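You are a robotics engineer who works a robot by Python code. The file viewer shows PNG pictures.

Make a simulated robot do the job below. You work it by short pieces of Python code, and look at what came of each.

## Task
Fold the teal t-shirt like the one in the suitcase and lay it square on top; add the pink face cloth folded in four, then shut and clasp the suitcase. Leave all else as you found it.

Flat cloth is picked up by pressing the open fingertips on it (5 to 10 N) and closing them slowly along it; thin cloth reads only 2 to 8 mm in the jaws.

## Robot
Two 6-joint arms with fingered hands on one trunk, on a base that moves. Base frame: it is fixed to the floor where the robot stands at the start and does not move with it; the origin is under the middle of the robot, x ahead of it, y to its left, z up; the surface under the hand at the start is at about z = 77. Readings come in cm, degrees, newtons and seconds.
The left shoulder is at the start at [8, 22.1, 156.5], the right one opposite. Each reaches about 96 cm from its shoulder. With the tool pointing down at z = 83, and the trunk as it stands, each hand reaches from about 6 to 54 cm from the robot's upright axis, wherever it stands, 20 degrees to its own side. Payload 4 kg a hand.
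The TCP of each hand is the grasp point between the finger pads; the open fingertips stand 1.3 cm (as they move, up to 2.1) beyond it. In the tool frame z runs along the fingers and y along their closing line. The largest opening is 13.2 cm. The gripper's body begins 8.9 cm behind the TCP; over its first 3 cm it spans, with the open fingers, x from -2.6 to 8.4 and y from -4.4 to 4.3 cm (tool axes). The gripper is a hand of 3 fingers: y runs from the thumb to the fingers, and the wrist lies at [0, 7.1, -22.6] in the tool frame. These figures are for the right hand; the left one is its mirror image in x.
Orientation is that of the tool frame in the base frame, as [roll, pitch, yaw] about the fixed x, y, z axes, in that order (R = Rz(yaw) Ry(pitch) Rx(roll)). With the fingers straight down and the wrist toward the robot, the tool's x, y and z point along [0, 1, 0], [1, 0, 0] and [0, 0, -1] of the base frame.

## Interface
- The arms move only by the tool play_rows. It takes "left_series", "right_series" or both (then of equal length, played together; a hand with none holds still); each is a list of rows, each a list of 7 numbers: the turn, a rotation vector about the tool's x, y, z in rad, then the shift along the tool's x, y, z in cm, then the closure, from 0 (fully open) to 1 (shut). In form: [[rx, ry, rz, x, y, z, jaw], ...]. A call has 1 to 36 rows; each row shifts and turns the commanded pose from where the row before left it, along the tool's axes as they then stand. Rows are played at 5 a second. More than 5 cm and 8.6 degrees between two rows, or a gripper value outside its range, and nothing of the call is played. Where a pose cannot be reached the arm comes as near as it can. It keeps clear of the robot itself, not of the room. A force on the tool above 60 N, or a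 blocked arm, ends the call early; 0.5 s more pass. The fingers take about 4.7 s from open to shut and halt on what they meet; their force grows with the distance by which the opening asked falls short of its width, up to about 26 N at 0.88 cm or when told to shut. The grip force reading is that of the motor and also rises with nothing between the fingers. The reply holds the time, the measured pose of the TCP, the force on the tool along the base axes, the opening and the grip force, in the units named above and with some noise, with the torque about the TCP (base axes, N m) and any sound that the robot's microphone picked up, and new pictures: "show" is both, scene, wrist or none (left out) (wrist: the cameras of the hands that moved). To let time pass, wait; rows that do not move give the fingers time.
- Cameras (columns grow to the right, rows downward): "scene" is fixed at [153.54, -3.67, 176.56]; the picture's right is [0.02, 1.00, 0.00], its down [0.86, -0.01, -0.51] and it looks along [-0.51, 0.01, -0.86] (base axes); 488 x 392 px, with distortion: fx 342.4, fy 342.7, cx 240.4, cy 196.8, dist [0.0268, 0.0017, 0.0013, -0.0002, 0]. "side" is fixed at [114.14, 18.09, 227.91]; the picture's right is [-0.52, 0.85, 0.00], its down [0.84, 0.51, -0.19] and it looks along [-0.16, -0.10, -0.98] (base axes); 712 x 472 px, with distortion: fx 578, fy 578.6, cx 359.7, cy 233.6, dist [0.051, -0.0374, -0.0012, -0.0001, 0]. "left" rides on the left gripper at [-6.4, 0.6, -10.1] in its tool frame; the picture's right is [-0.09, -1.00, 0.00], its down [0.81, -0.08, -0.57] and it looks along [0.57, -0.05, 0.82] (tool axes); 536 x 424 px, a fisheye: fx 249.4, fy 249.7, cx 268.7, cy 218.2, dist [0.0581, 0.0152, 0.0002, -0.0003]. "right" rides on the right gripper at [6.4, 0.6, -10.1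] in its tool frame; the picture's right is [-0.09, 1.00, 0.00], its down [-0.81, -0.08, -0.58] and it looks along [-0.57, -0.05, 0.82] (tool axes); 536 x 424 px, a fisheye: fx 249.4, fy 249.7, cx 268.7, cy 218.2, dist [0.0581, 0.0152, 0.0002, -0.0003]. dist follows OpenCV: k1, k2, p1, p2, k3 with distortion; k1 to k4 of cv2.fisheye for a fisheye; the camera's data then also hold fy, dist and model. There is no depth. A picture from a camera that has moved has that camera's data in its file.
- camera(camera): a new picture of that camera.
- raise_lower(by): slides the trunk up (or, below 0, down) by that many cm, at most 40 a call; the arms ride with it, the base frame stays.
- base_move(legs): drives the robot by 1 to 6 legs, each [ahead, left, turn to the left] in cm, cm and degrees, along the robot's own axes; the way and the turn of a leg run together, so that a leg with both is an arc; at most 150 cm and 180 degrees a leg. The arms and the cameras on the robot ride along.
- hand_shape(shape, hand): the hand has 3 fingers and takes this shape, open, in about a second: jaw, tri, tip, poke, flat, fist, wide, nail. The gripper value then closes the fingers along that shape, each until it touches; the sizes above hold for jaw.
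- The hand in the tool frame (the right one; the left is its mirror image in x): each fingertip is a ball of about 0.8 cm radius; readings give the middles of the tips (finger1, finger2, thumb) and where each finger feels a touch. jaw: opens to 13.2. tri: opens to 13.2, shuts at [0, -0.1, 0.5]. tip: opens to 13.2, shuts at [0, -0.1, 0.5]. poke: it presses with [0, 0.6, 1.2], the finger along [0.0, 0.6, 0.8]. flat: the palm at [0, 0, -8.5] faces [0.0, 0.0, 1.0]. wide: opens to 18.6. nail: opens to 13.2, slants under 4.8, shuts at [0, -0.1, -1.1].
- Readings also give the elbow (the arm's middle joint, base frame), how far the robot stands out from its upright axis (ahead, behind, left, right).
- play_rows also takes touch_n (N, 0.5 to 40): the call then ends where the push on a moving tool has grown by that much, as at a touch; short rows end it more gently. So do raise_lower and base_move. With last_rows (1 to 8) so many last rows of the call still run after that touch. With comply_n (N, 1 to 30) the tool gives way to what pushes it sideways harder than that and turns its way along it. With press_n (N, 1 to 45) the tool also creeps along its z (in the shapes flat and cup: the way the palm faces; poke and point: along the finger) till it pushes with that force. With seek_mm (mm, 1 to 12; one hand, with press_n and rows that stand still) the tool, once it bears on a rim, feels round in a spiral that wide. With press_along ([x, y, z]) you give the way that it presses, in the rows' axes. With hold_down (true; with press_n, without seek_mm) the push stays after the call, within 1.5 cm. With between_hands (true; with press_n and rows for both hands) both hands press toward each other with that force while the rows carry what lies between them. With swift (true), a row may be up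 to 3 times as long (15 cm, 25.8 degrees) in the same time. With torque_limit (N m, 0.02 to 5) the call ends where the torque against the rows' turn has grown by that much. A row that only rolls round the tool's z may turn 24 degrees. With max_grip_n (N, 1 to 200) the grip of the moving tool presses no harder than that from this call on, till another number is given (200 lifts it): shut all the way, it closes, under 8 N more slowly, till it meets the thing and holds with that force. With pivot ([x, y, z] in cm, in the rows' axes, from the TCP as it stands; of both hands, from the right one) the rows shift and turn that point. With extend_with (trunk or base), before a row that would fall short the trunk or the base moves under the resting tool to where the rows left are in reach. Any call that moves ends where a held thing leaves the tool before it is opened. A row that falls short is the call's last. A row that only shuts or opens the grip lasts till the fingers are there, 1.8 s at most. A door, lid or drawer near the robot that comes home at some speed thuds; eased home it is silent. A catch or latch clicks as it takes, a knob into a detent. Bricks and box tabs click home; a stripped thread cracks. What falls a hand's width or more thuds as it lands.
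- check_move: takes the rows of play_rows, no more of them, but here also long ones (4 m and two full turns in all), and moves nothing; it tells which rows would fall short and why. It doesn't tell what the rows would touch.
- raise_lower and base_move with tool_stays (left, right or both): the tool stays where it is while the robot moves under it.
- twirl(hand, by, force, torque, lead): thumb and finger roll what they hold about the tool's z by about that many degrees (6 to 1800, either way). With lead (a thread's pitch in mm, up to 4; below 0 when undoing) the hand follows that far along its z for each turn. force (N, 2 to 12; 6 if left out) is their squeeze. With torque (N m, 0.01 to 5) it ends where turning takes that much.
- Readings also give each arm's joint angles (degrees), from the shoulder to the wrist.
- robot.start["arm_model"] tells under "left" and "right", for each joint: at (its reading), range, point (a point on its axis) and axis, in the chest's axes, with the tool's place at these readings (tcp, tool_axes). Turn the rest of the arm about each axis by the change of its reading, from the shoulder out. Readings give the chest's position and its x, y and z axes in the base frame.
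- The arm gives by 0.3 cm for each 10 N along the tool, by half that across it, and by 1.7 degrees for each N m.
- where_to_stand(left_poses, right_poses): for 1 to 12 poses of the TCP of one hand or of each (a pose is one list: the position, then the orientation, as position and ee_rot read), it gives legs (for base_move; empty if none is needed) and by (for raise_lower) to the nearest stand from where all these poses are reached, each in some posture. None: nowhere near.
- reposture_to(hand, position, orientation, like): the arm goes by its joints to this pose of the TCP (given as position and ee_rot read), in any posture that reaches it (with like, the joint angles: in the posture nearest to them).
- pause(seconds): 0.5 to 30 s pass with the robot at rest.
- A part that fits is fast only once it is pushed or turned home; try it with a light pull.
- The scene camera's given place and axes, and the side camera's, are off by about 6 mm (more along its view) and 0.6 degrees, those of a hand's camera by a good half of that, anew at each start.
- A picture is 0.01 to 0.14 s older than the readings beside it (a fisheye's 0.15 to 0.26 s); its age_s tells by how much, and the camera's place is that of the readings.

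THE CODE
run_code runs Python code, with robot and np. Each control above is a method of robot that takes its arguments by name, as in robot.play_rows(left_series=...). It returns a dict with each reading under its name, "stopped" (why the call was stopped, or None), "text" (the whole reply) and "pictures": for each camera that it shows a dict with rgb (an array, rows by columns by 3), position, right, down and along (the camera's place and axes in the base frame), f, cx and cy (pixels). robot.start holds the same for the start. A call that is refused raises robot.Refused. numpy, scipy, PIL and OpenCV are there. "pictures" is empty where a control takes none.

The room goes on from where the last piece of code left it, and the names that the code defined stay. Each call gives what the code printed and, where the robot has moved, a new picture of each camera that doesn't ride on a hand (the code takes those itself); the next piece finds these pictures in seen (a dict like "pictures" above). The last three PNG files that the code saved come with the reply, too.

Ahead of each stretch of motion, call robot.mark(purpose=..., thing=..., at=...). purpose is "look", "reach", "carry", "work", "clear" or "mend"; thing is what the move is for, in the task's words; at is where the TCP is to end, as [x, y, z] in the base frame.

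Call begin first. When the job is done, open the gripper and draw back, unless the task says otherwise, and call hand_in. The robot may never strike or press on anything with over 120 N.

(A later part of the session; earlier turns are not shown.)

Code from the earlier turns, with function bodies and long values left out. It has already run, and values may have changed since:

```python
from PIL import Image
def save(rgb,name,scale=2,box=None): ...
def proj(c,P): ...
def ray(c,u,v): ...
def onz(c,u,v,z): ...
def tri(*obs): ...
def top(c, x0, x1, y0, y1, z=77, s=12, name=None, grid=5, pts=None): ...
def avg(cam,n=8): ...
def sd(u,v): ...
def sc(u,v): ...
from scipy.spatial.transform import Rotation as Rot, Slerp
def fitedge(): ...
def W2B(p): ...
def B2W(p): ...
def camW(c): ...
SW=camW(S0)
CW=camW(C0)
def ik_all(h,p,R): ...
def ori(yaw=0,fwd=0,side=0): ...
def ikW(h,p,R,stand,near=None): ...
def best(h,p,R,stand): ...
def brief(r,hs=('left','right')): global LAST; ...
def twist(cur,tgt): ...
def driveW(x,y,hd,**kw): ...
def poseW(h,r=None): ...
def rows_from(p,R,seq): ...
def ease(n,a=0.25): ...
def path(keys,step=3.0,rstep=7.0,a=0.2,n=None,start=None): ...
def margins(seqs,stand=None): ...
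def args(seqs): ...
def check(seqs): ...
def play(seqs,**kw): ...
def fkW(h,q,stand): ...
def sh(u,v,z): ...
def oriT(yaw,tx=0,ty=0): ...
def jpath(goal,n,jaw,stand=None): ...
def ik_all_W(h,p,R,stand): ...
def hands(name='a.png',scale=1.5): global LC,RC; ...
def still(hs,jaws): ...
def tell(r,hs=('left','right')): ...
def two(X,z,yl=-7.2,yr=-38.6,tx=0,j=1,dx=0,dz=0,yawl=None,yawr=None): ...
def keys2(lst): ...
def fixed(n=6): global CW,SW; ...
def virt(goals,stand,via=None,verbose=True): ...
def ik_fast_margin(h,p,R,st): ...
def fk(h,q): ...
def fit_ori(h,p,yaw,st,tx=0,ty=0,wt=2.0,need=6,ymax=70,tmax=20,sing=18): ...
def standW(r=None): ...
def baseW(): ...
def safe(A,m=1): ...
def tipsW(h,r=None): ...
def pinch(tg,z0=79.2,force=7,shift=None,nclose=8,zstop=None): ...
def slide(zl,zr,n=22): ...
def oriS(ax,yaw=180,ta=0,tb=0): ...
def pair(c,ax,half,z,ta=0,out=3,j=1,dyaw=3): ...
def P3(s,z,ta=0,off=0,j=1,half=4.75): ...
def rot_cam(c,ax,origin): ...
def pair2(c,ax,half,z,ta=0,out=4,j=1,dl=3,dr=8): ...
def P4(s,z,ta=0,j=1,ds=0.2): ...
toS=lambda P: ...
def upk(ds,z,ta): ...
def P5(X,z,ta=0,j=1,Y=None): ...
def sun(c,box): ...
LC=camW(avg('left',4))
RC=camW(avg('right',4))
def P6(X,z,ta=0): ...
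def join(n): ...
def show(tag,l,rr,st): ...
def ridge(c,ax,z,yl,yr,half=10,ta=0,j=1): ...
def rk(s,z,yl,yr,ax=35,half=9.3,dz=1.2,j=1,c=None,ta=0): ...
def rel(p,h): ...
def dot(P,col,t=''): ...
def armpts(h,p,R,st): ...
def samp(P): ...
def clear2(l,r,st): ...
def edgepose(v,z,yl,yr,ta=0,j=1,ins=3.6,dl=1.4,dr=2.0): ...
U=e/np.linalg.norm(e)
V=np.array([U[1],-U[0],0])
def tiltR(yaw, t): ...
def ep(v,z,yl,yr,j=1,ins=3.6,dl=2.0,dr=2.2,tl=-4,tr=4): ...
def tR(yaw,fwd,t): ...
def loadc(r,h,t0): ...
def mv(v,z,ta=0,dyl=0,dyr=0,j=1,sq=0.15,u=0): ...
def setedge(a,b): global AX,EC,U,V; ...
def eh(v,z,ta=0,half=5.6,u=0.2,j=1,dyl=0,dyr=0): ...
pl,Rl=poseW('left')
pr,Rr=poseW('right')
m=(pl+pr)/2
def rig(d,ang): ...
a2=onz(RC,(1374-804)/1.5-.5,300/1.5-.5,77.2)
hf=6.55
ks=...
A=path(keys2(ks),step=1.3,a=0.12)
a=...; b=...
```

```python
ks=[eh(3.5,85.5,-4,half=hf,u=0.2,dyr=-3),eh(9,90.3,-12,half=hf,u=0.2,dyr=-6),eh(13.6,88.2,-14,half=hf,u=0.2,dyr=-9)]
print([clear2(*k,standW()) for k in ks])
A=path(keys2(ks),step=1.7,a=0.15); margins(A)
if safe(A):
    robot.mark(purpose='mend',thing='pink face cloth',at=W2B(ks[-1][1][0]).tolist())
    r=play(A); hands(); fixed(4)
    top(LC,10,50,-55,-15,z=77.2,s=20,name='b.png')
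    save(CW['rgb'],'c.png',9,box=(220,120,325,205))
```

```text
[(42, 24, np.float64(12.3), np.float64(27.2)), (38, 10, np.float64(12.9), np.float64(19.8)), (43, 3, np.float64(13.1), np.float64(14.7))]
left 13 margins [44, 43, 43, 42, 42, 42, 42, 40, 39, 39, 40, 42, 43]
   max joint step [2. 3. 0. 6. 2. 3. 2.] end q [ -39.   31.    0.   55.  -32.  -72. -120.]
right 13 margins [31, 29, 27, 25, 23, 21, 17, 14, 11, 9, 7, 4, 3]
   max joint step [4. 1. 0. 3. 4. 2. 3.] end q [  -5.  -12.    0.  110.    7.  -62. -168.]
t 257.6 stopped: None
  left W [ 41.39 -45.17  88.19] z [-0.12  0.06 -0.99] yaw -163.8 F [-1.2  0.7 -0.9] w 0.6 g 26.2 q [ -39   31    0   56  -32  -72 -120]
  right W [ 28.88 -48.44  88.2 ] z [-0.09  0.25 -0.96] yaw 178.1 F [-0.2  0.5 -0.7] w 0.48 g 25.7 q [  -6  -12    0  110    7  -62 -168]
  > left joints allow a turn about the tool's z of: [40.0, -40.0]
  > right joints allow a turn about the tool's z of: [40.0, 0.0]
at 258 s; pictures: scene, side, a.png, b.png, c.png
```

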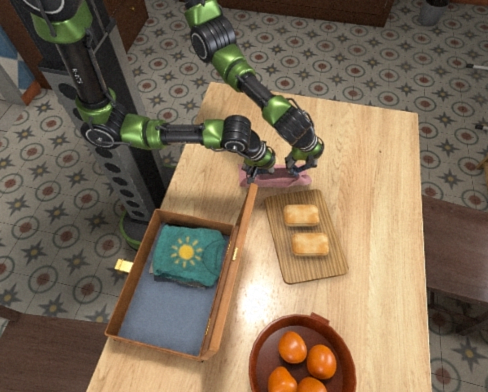

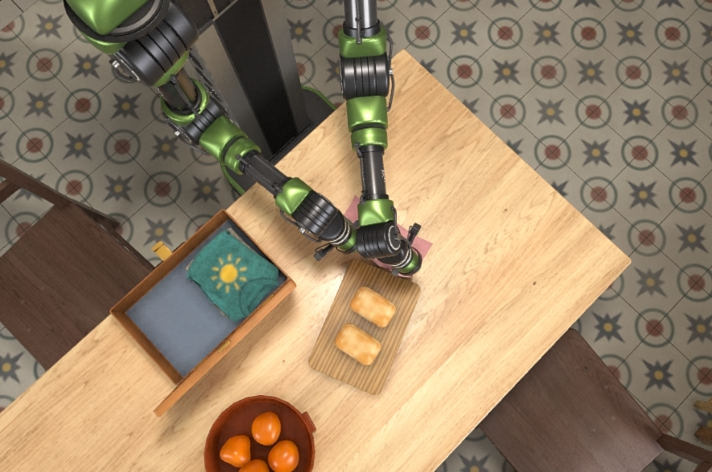

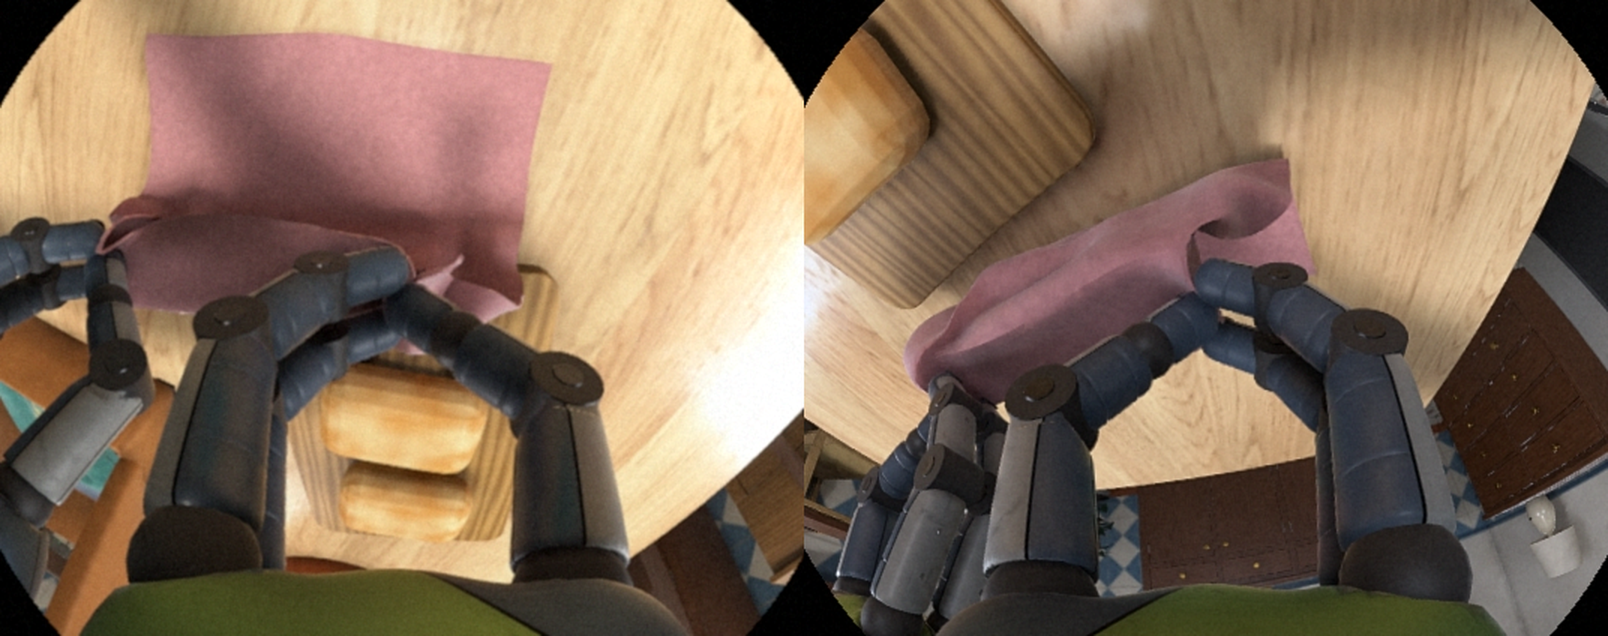

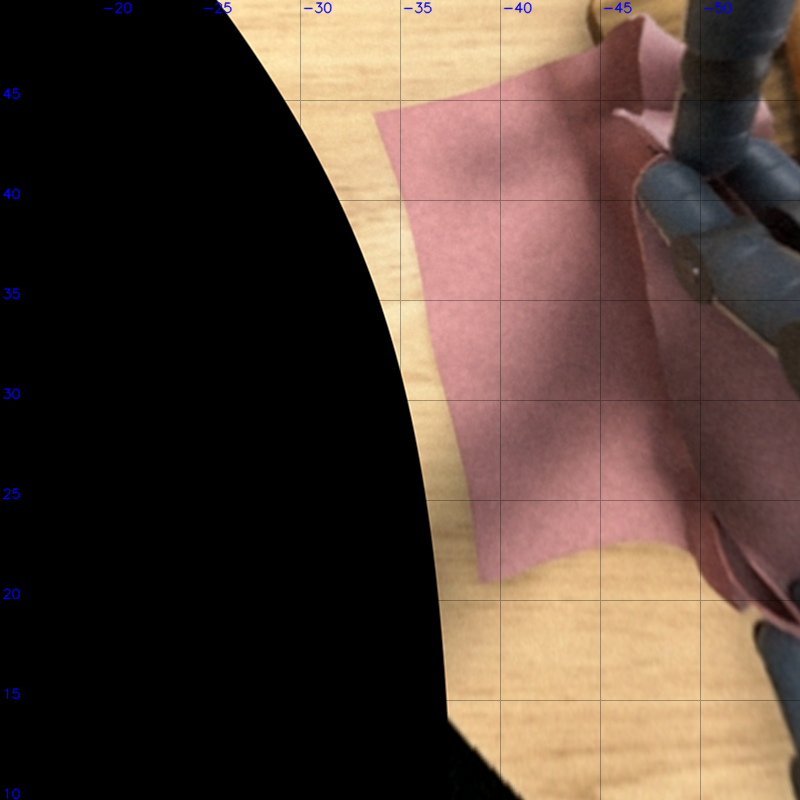

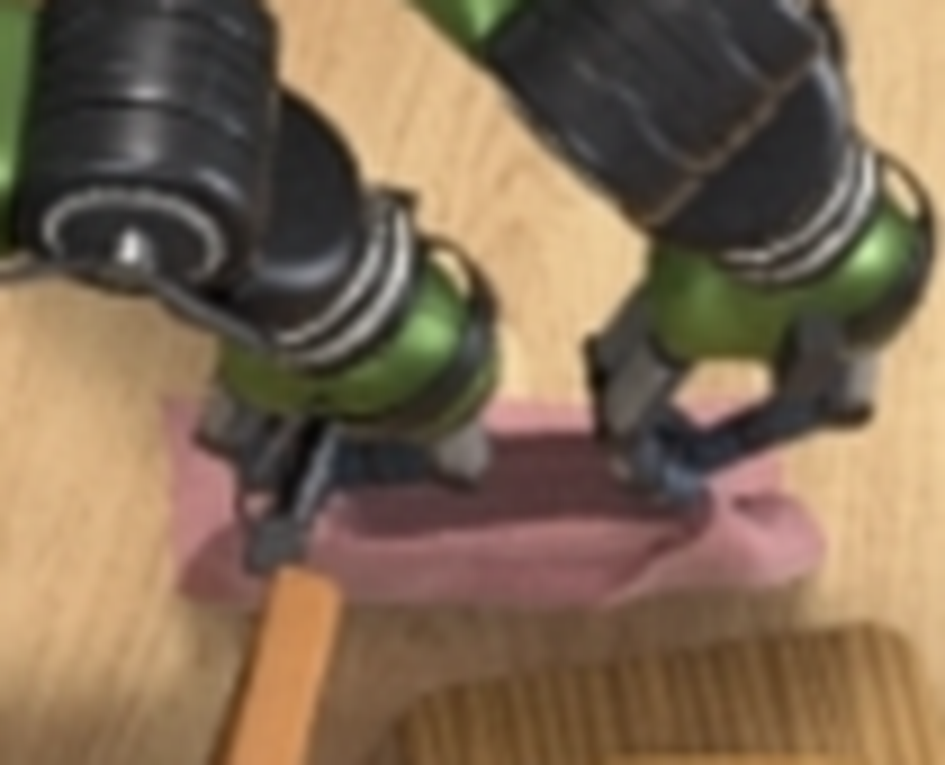

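```python
RA=camW(avg('right',6)); LA=camW(avg('left',6))
a=onz(LA,145/1.5-.5,34/1.5-.5,77.2); b=onz(LA,552/1.5-.5,64/1.5-.5,77.2); a2=onz(RA,(1316-804)/1.5-.5,273/1.5-.5,77.2); print(a,b,a2); setedge((a+a2)/2,b)
def uv_(p): p=np.asarray(p); return (round(float((p-EC)@U),1),round(float((p-EC)@V),1),round(float(p[2]),1))
print('hands',[uv_(poseW(h)[0]) for h in ('left','right')])
for px in ((1287,160),(1240,163),(1120,210),(1040,245),(985,268)):
    print(px,[uv_(onz(RA,(px[0]-804)/1.5-.5,px[1]/1.5-.5,z)) for z in (77.3,78.5,80)])
for px in ((185,603),(400,604),(600,604),(700,582),(815,575)):
    print('CW',px,[uv_(onz(CW,220+px[0]/9-.5,120+px[1]/9-.5,z)) for z in (77.3,78.5,80)])
print('board',uv_([32.3,-51.5,77]),uv_([49.5,-44.5,77]))
save(RA['rgb'],'a.png',5,box=(60,80,360,280)); save(LA['rgb'],'b.png',4,box=(50,10,390,250))
```

```text
[ 20.69567996 -39.01064679  77.2       ] [ 44.30621578 -33.65387718  77.2       ] [ 20.8053605  -38.83070784  77.2       ]
edge [ 32.5 -36.3   0. ] 12.6 24.1
hands [(6.7, 10.6, 88.2), (-6.2, 11.1, 88.2)]
(1287, 160) [(-11.7, 9.3, 77.3), (-11.4, 10.0, 78.5), (-11.2, 10.8, 80.0)]
(1240, 163) [(-9.1, 10.1, 77.3), (-9.0, 10.7, 78.5), (-9.0, 11.4, 80.0)]
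(1120, 210) [(-1.8, 10.1, 77.3), (-2.2, 10.7, 78.5), (-2.7, 11.4, 80.0)]
(1040, 245) [(3.8, 10.2, 77.3), (3.1, 10.8, 78.5), (2.2, 11.6, 80.0)]
(985, 268) [(8.3, 10.6, 77.3), (7.3, 11.1, 78.5), (6.0, 11.8, 80.0)]
CW (185, 603) [(-11.6, 9.8, 77.3), (-11.6, 10.6, 78.5), (-11.6, 11.5, 80.0)]
CW (400, 604) [(-3.4, 9.8, 77.3), (-3.5, 10.6, 78.5), (-3.6, 11.5, 80.0)]
CW (600, 604) [(4.2, 9.8, 77.3), (4.0, 10.5, 78.5), (3.8, 11.5, 80.0)]
CW (700, 582) [(8.1, 8.8, 77.3), (7.9, 9.5, 78.5), (7.6, 10.5, 80.0)]
CW (815, 575) [(12.5, 8.4, 77.3), (12.2, 9.2, 78.5), (11.9, 10.2, 80.0)]
board (-3.5, 14.8, 77.0) (14.8, 11.7, 77.0)
at 258 s; pictures: a.png, b.png
```

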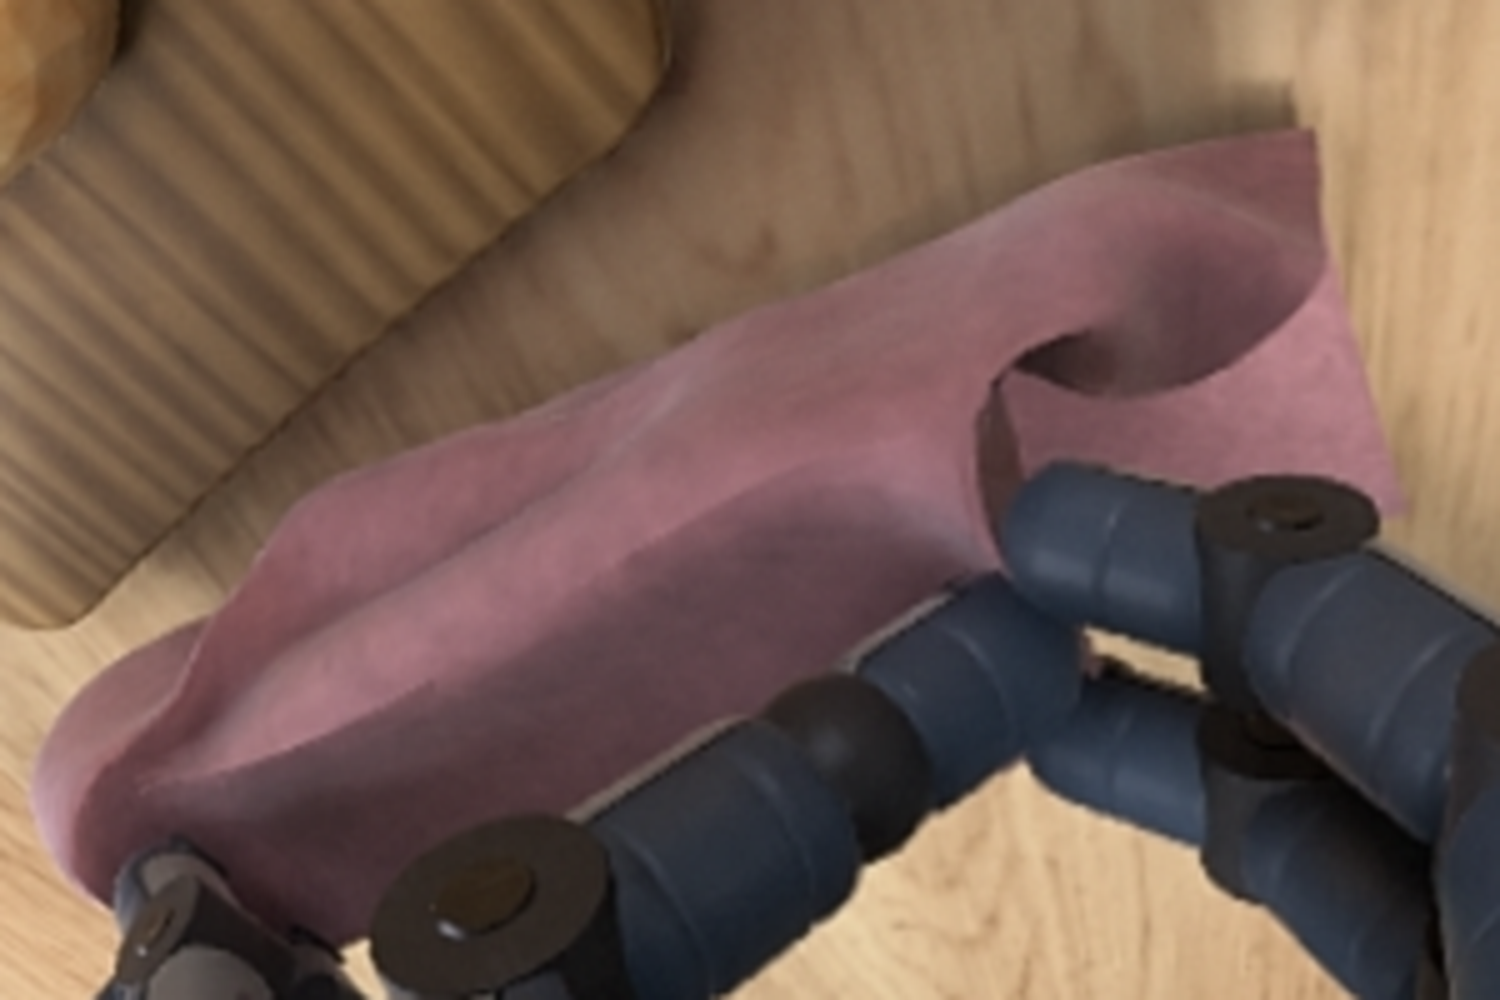

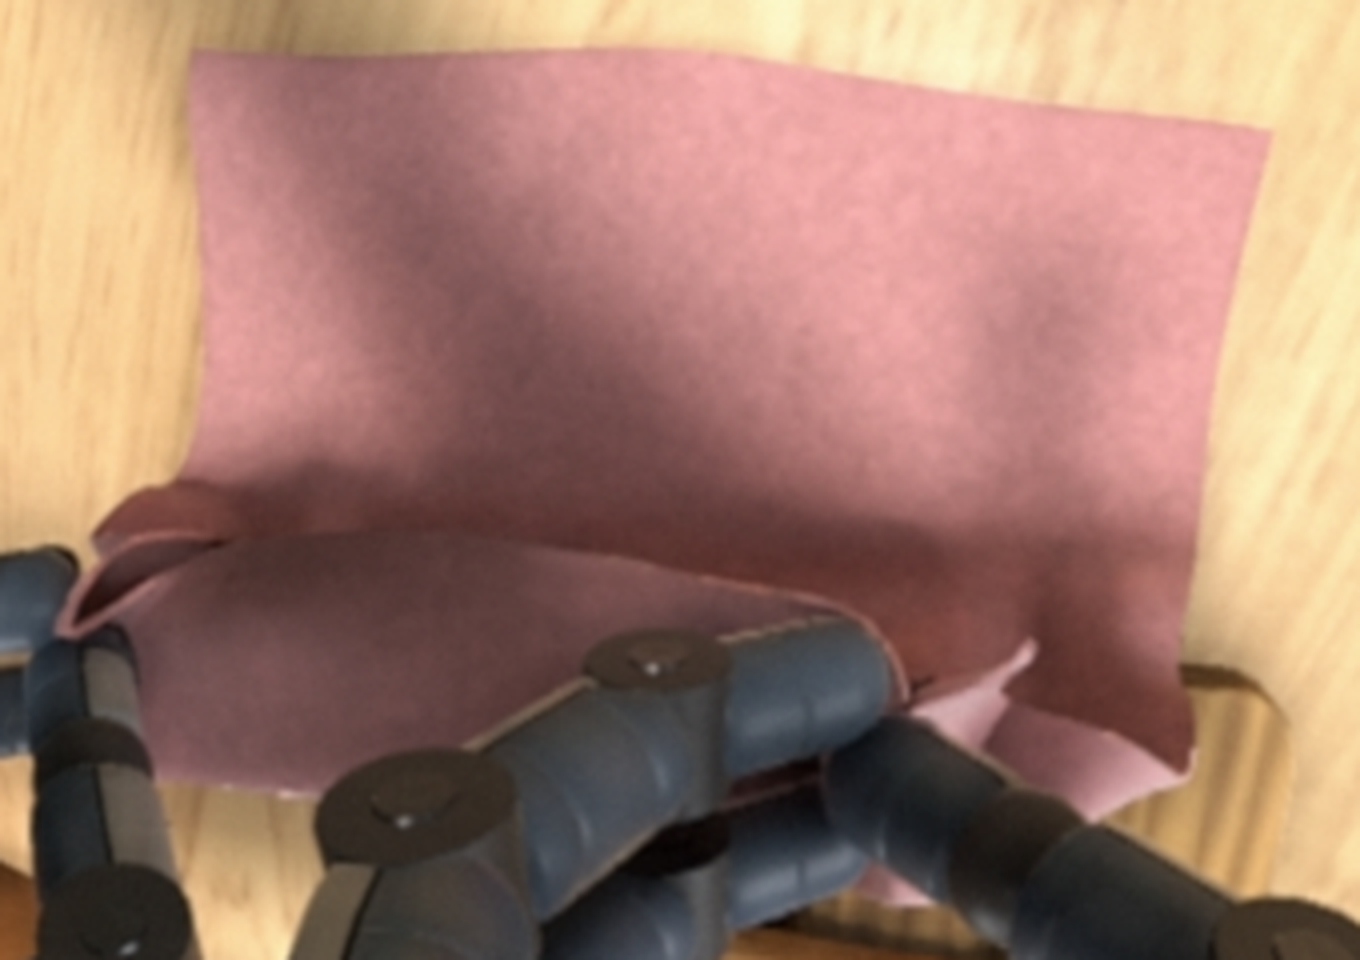

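```python
ks=[eh(12.3,85,-10,half=hf,u=0.2,dyr=-8),eh(9.5,82.8,-7,half=hf,u=0.0,dyr=-5),eh(5.5,81.6,-3,half=hf,u=-0.2,dyr=-3),eh(2.4,80.2,0,half=hf,u=0.2,dyr=-2)]
print([clear2(*k,standW()) for k in ks])
A=path(keys2(ks),step=1.2,a=0.15); margins(A)
if safe(A):
    robot.mark(purpose='work',thing='pink face cloth',at=W2B(ks[-1][1][0]).tolist())
    r=play(A); hands(); fixed(4)
    top(RC,10,50,-55,-15,z=77.3,s=20,name='b.png')
    a=Image.fromarray(CW['rgb'].astype(np.uint8)).crop((230,130,320,195)).resize((900,650),Image.BICUBIC)
    b=Image.fromarray(SW['rgb'].astype(np.uint8)).crop((330,185,440,275)).resize((795,650),Image.BICUBIC)
    Image.fromarray(np.hstack([np.array(a),np.array(b)])).save('c.png')
```

```text
[(45, 6, np.float64(13.0), np.float64(14.8)), (52, 11, np.float64(13.0), np.float64(18.2)), (48, 22, np.float64(12.6), np.float64(23.1)), (44, 30, np.float64(12.1), np.float64(26.8))]
left 14 margins [44, 47, 46, 45, 46, 49, 52, 51, 50, 48, 47, 46, 45, 44]
   max joint step [1. 2. 0. 3. 1. 3. 1.] end q [ -28.   14.    0.   67.  -21.  -52. -127.]
right 14 margins [3, 3, 4, 6, 6, 9, 11, 14, 17, 20, 23, 26, 29, 30]
   max joint step [3. 1. 0. 2. 3. 2. 3.] end q [ -31.   -9.    0.   95.  -22.  -52. -142.]
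t 261.7 stopped: None
  left W [ 39.61 -37.08  80.17] z [-0.06 -0.17 -0.98] yaw -167.6 F [-1.5  0.5  0.1] w 0.6 g 26.7 q [ -29   14    0   68  -21  -52 -126]
  right W [ 26.91 -40.08  80.21] z [-0.03  0.02 -1.  ] yaw -178.6 F [ 0.6  0.5 -0.2] w 0.48 g 25.6 q [ -31  -10    0   95  -22  -52 -142]
  > left joints allow a turn about the tool's z of: [30.0, -100.0]
  > right joints allow a turn about the tool's z of: [30.0, -20.0]
at 262 s; pictures: scene, side, a.png, b.png, c.png
```

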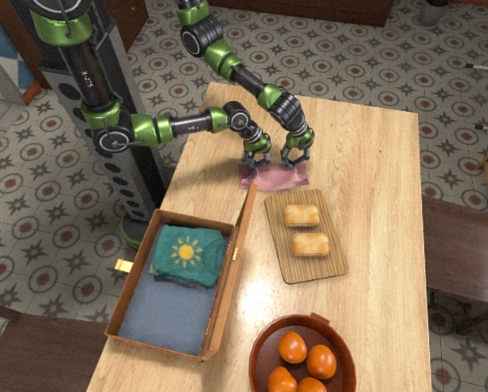

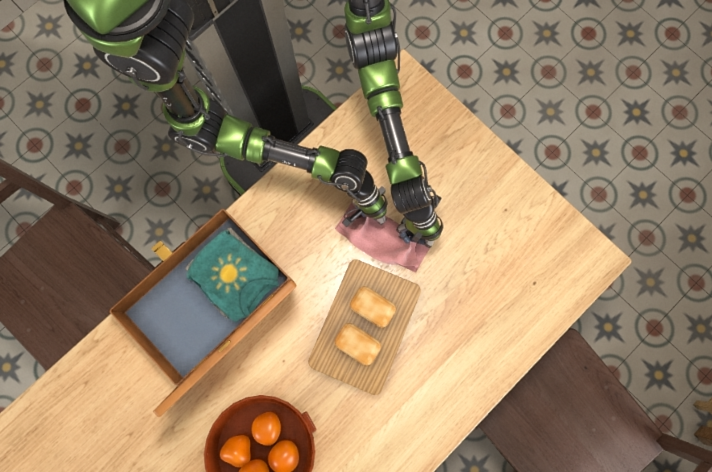

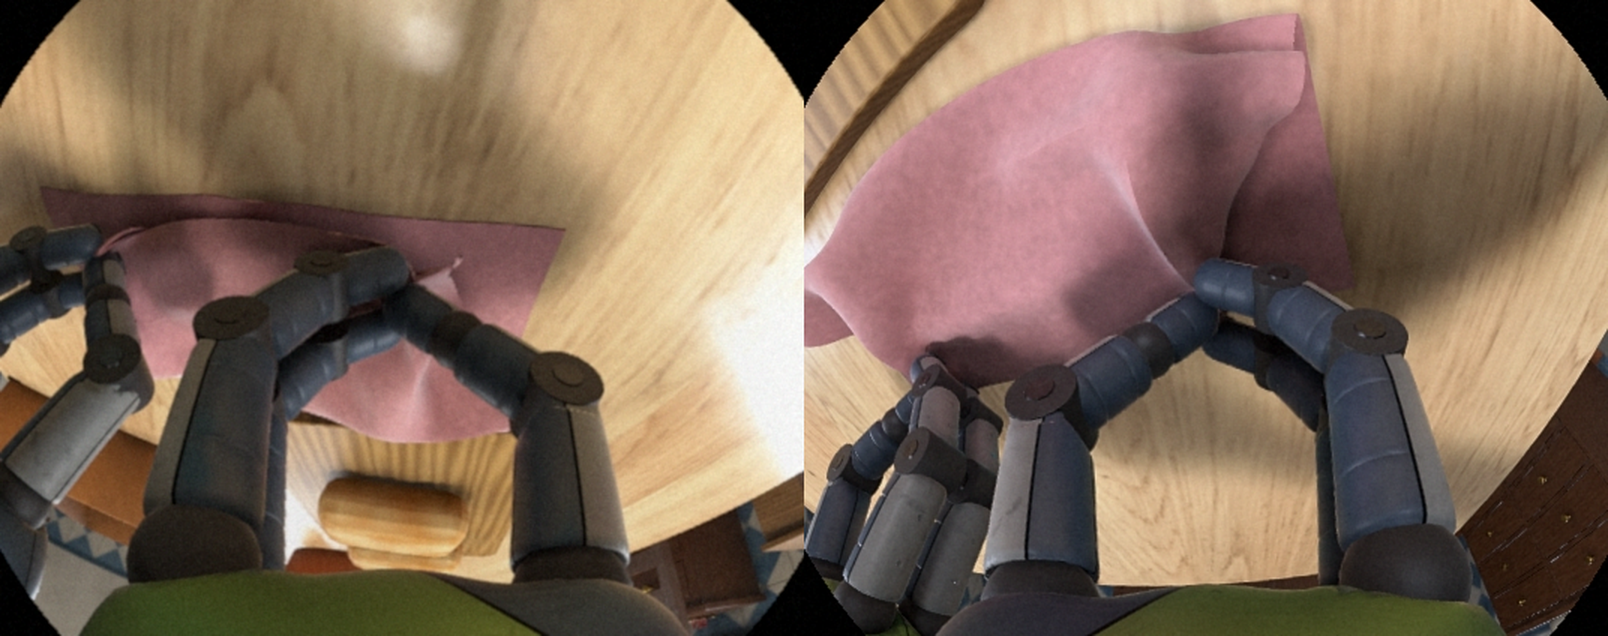

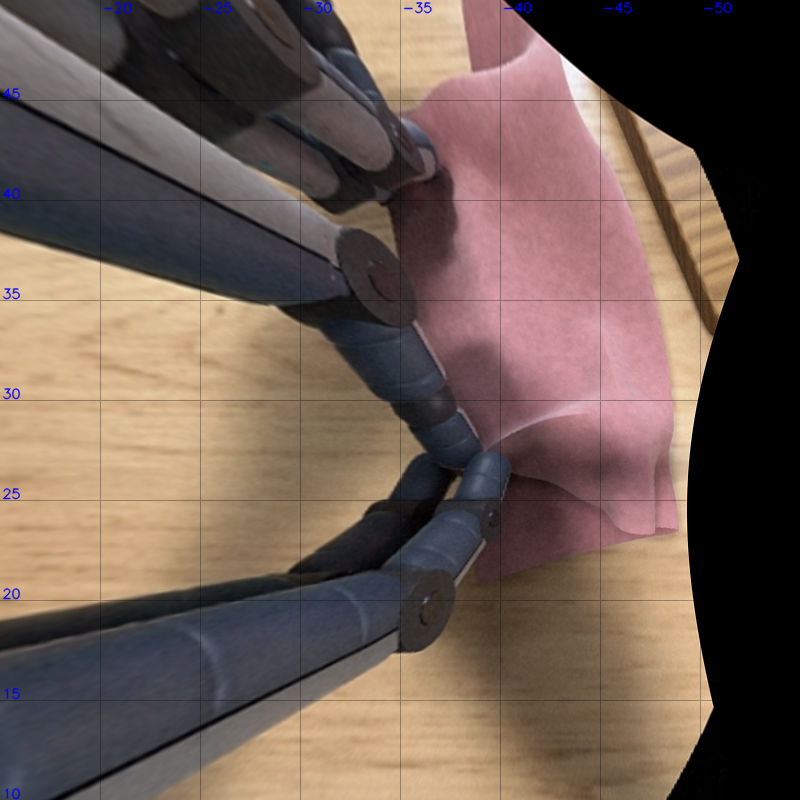

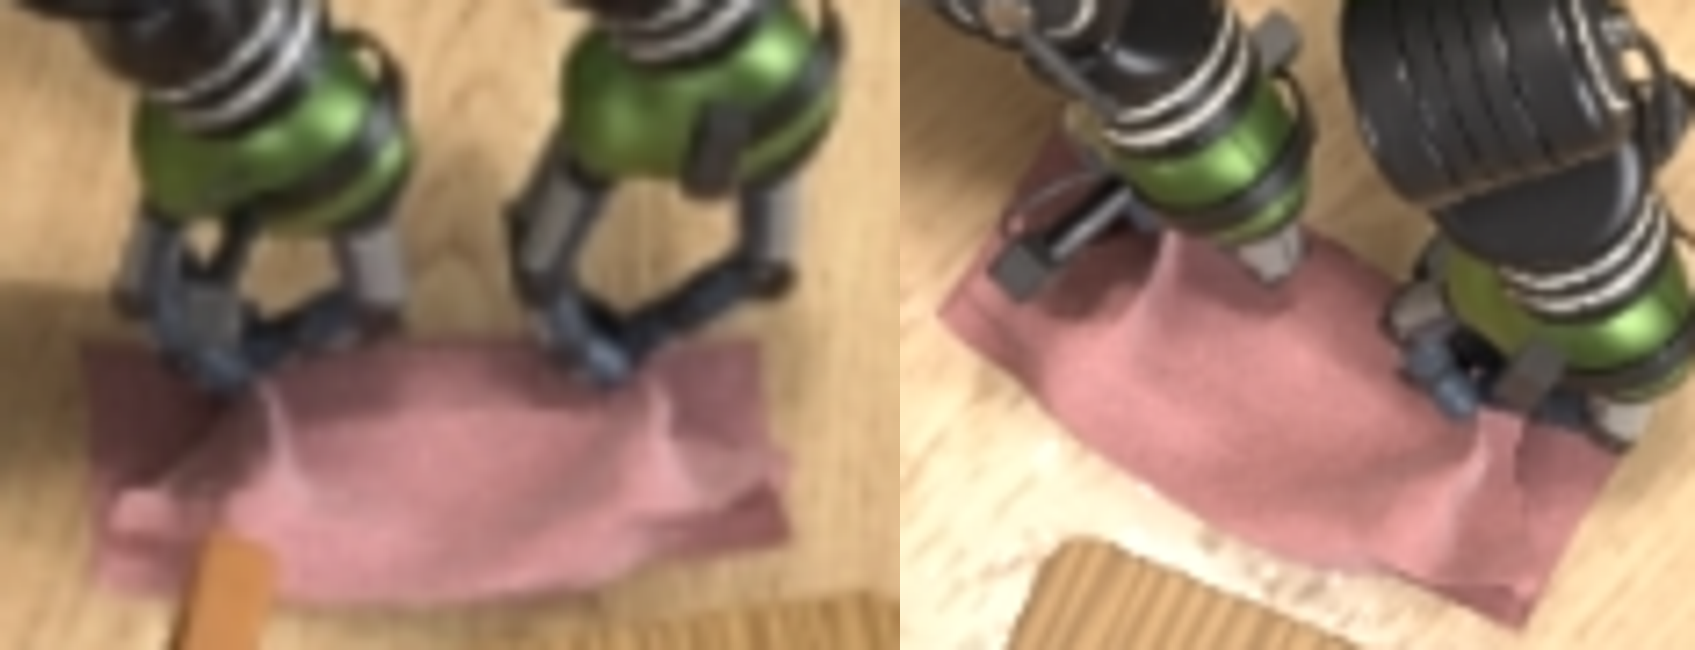

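```python
j4=1-4/13.2
ks=[eh(2.2,83.2,0,half=hf,u=0.1,dyr=-2),eh(2.2,83.3,0,half=hf+1.6,u=0.1,dyr=-2,j=j4),eh(2.2,88,0,half=hf+2,u=0.1,dyr=-2,j=j4)]
A=path(keys2(ks),step=1.5,a=0.12); margins(A)
print([(round(a[0][2],1),round(a[2],2)) for a in A['right']])
if safe(A):
    robot.mark(purpose='clear',thing='pink face cloth',at=W2B(ks[-1][1][0]).tolist())
    r=play(A); hands(); fixed(6)
    top(RC,10,50,-55,-15,z=77.4,s=20,name='b.png')
    a=Image.fromarray(CW['rgb'].astype(np.uint8)).crop((230,130,320,195)).resize((900,650),Image.BICUBIC)
    b=Image.fromarray(SW['rgb'].astype(np.uint8)).crop((330,185,440,275)).resize((795,650),Image.BICUBIC)
    Image.fromarray(np.hstack([np.array(a),np.array(b)])).save('c.png')
```

```text
left 13 margins [44, 42, 42, 42, 42, 41, 41, 41, 41, 40, 39, 38, 38]
   max joint step [0. 1. 0. 4. 1. 3. 2.] end q [ -27.   15.    0.   80.  -17.  -63. -134.]
right 13 margins [29, 28, 28, 28, 28, 29, 29, 29, 29, 29, 28, 27, 26]
   max joint step [0. 0. 0. 3. 1. 3. 1.] end q [ -33.  -13.    0.  111.  -20.  -64. -145.]
[(np.float64(81.1), np.float64(1.0)), (np.float64(82.7), np.float64(1.0)), (np.float64(83.2), np.float64(0.98)), (np.float64(83.2), np.float64(0.94)), (np.float64(83.2), np.float64(0.89)), (np.float64(83.3), np.float64(0.84)), (np.float64(83.3), np.float64(0.8)), (np.float64(83.3), np.float64(0.75)), (np.float64(83.3), np.float64(0.7)), (np.float64(83.8), np.float64(0.7)), (np.float64(85.2), np.float64(0.7)), (np.float64(87.1), np.float64(0.7)), (np.float64(88.0), np.float64(0.7))]
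t 264.9 stopped: None
  left W [ 41.5  -36.59  87.97] z [-0.07 -0.17 -0.98] yaw -167.9 F [-0.8  1.1 -0.6] w 3.84 g 0.1 q [ -27   15    0   80  -17  -64 -134]
  right W [ 24.68 -40.19  87.97] z [-0.02  0.01 -1.  ] yaw -178.5 F [-0.2  0.4 -0.5] w 3.84 g 0.0 q [ -33  -14    0  111  -21  -64 -144]
  > left joints allow a turn about the tool's z of: [30.0, -320.0]
  > right joints allow a turn about the tool's z of: [40.0, -20.0]
at 265 s; pictures: scene, side, a.png, b.png, c.png
```

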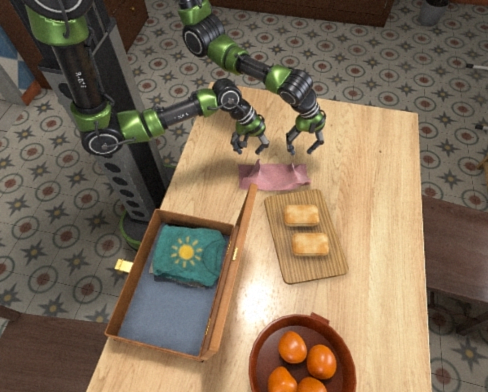

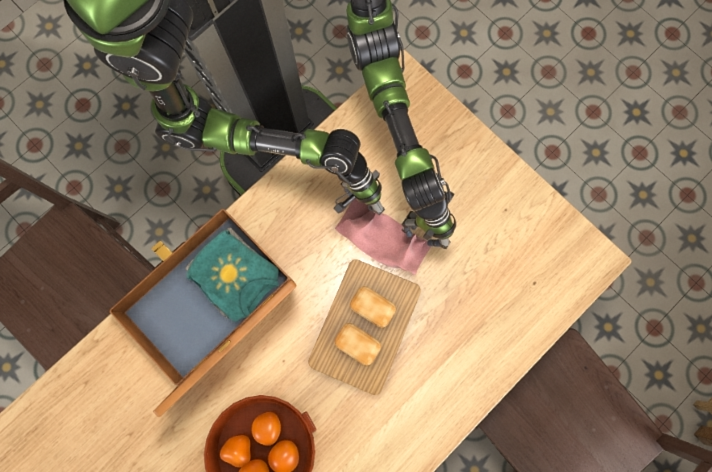

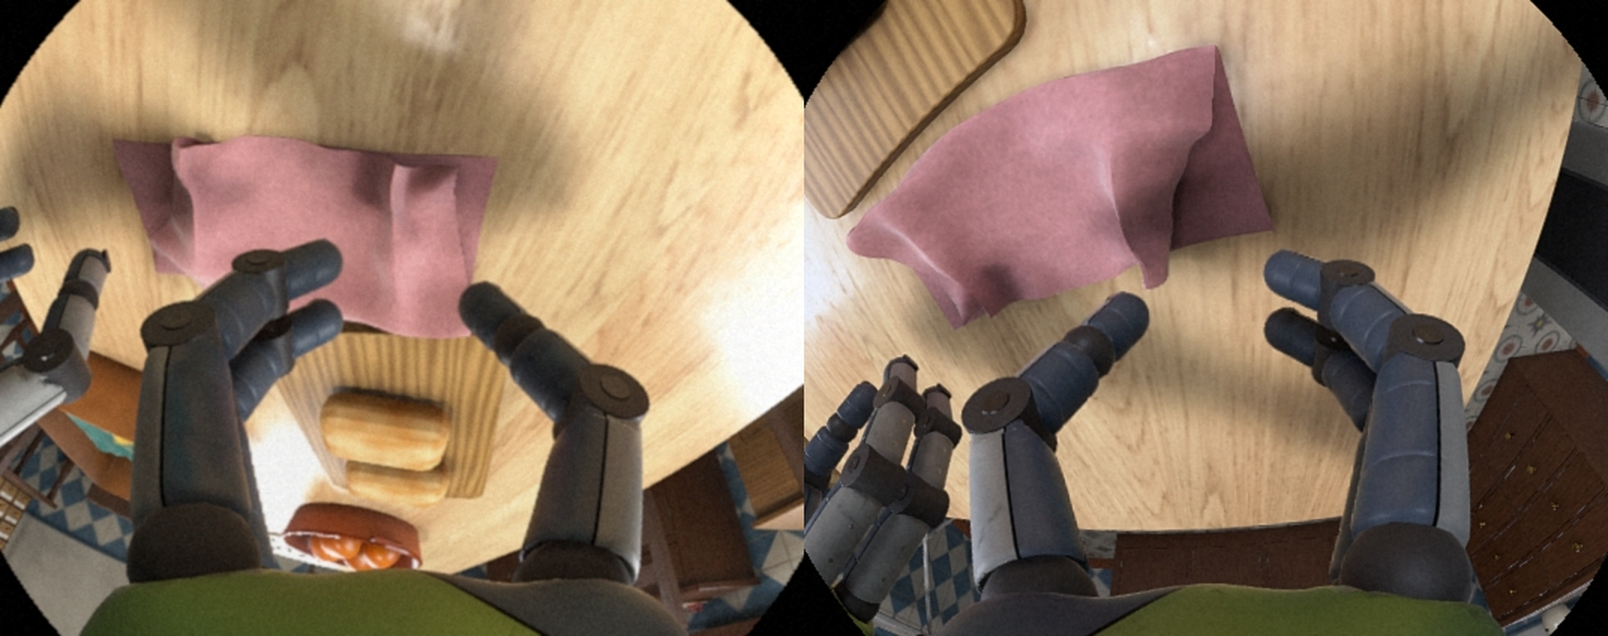

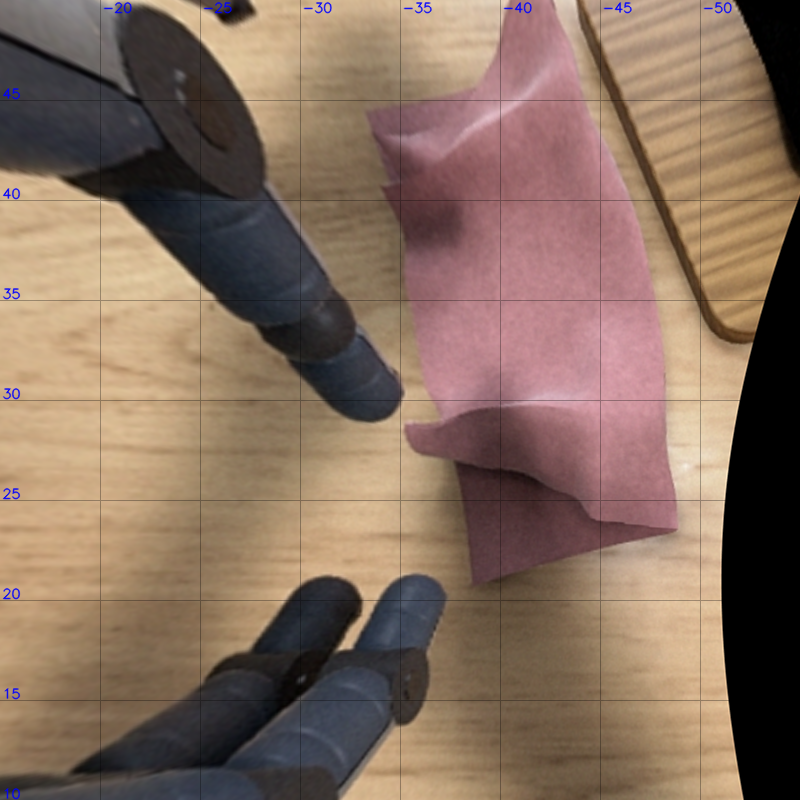

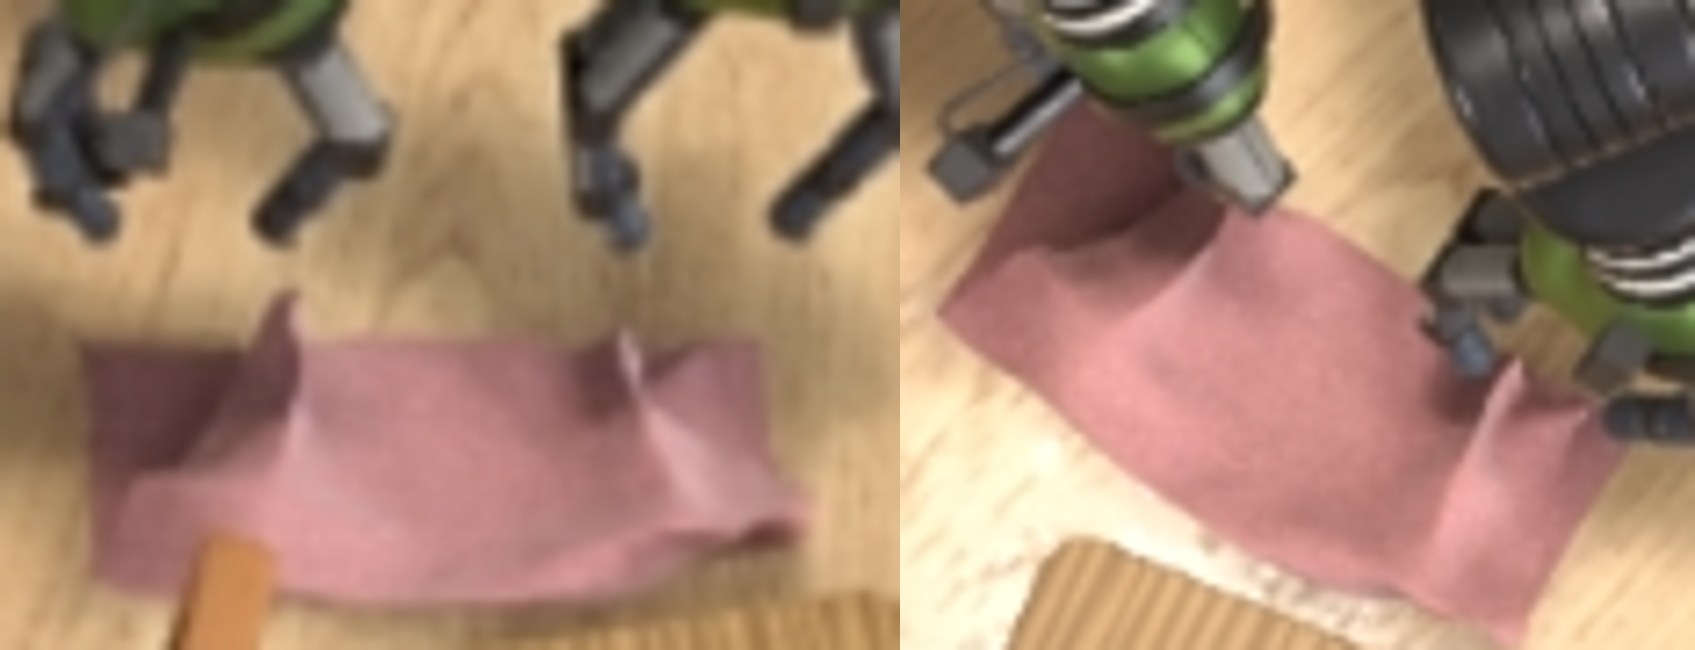

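```python
RA=camW(avg('right',8)); LA=camW(avg('left',8))
save(LA['rgb'],'a.png',6,box=(65,75,345,235))
save(RA['rgb'],'b.png',5,box=(20,20,330,230))
print('R apex',tri((LA,175/1.5-.5,141/1.5-.5),(RA,(1152-804)/1.5-.5,288/1.5-.5),(CW,230+29-.5,130+28.8-.5)))
print('L apex',tri((LA,394/1.5-.5,165/1.5-.5),(RA,(968-804)/1.5-.5,317/1.5-.5),(CW,230+62.5-.5,130+33-.5)))
```

```text
R apex (array([ 27.71, -36.88,  79.83]), [0.11, 0.29, 0.33])
L apex (array([ 39.67, -35.7 ,  79.65]), [0.55, 0.77, 0.6])
at 265 s; pictures: a.png, b.png
```

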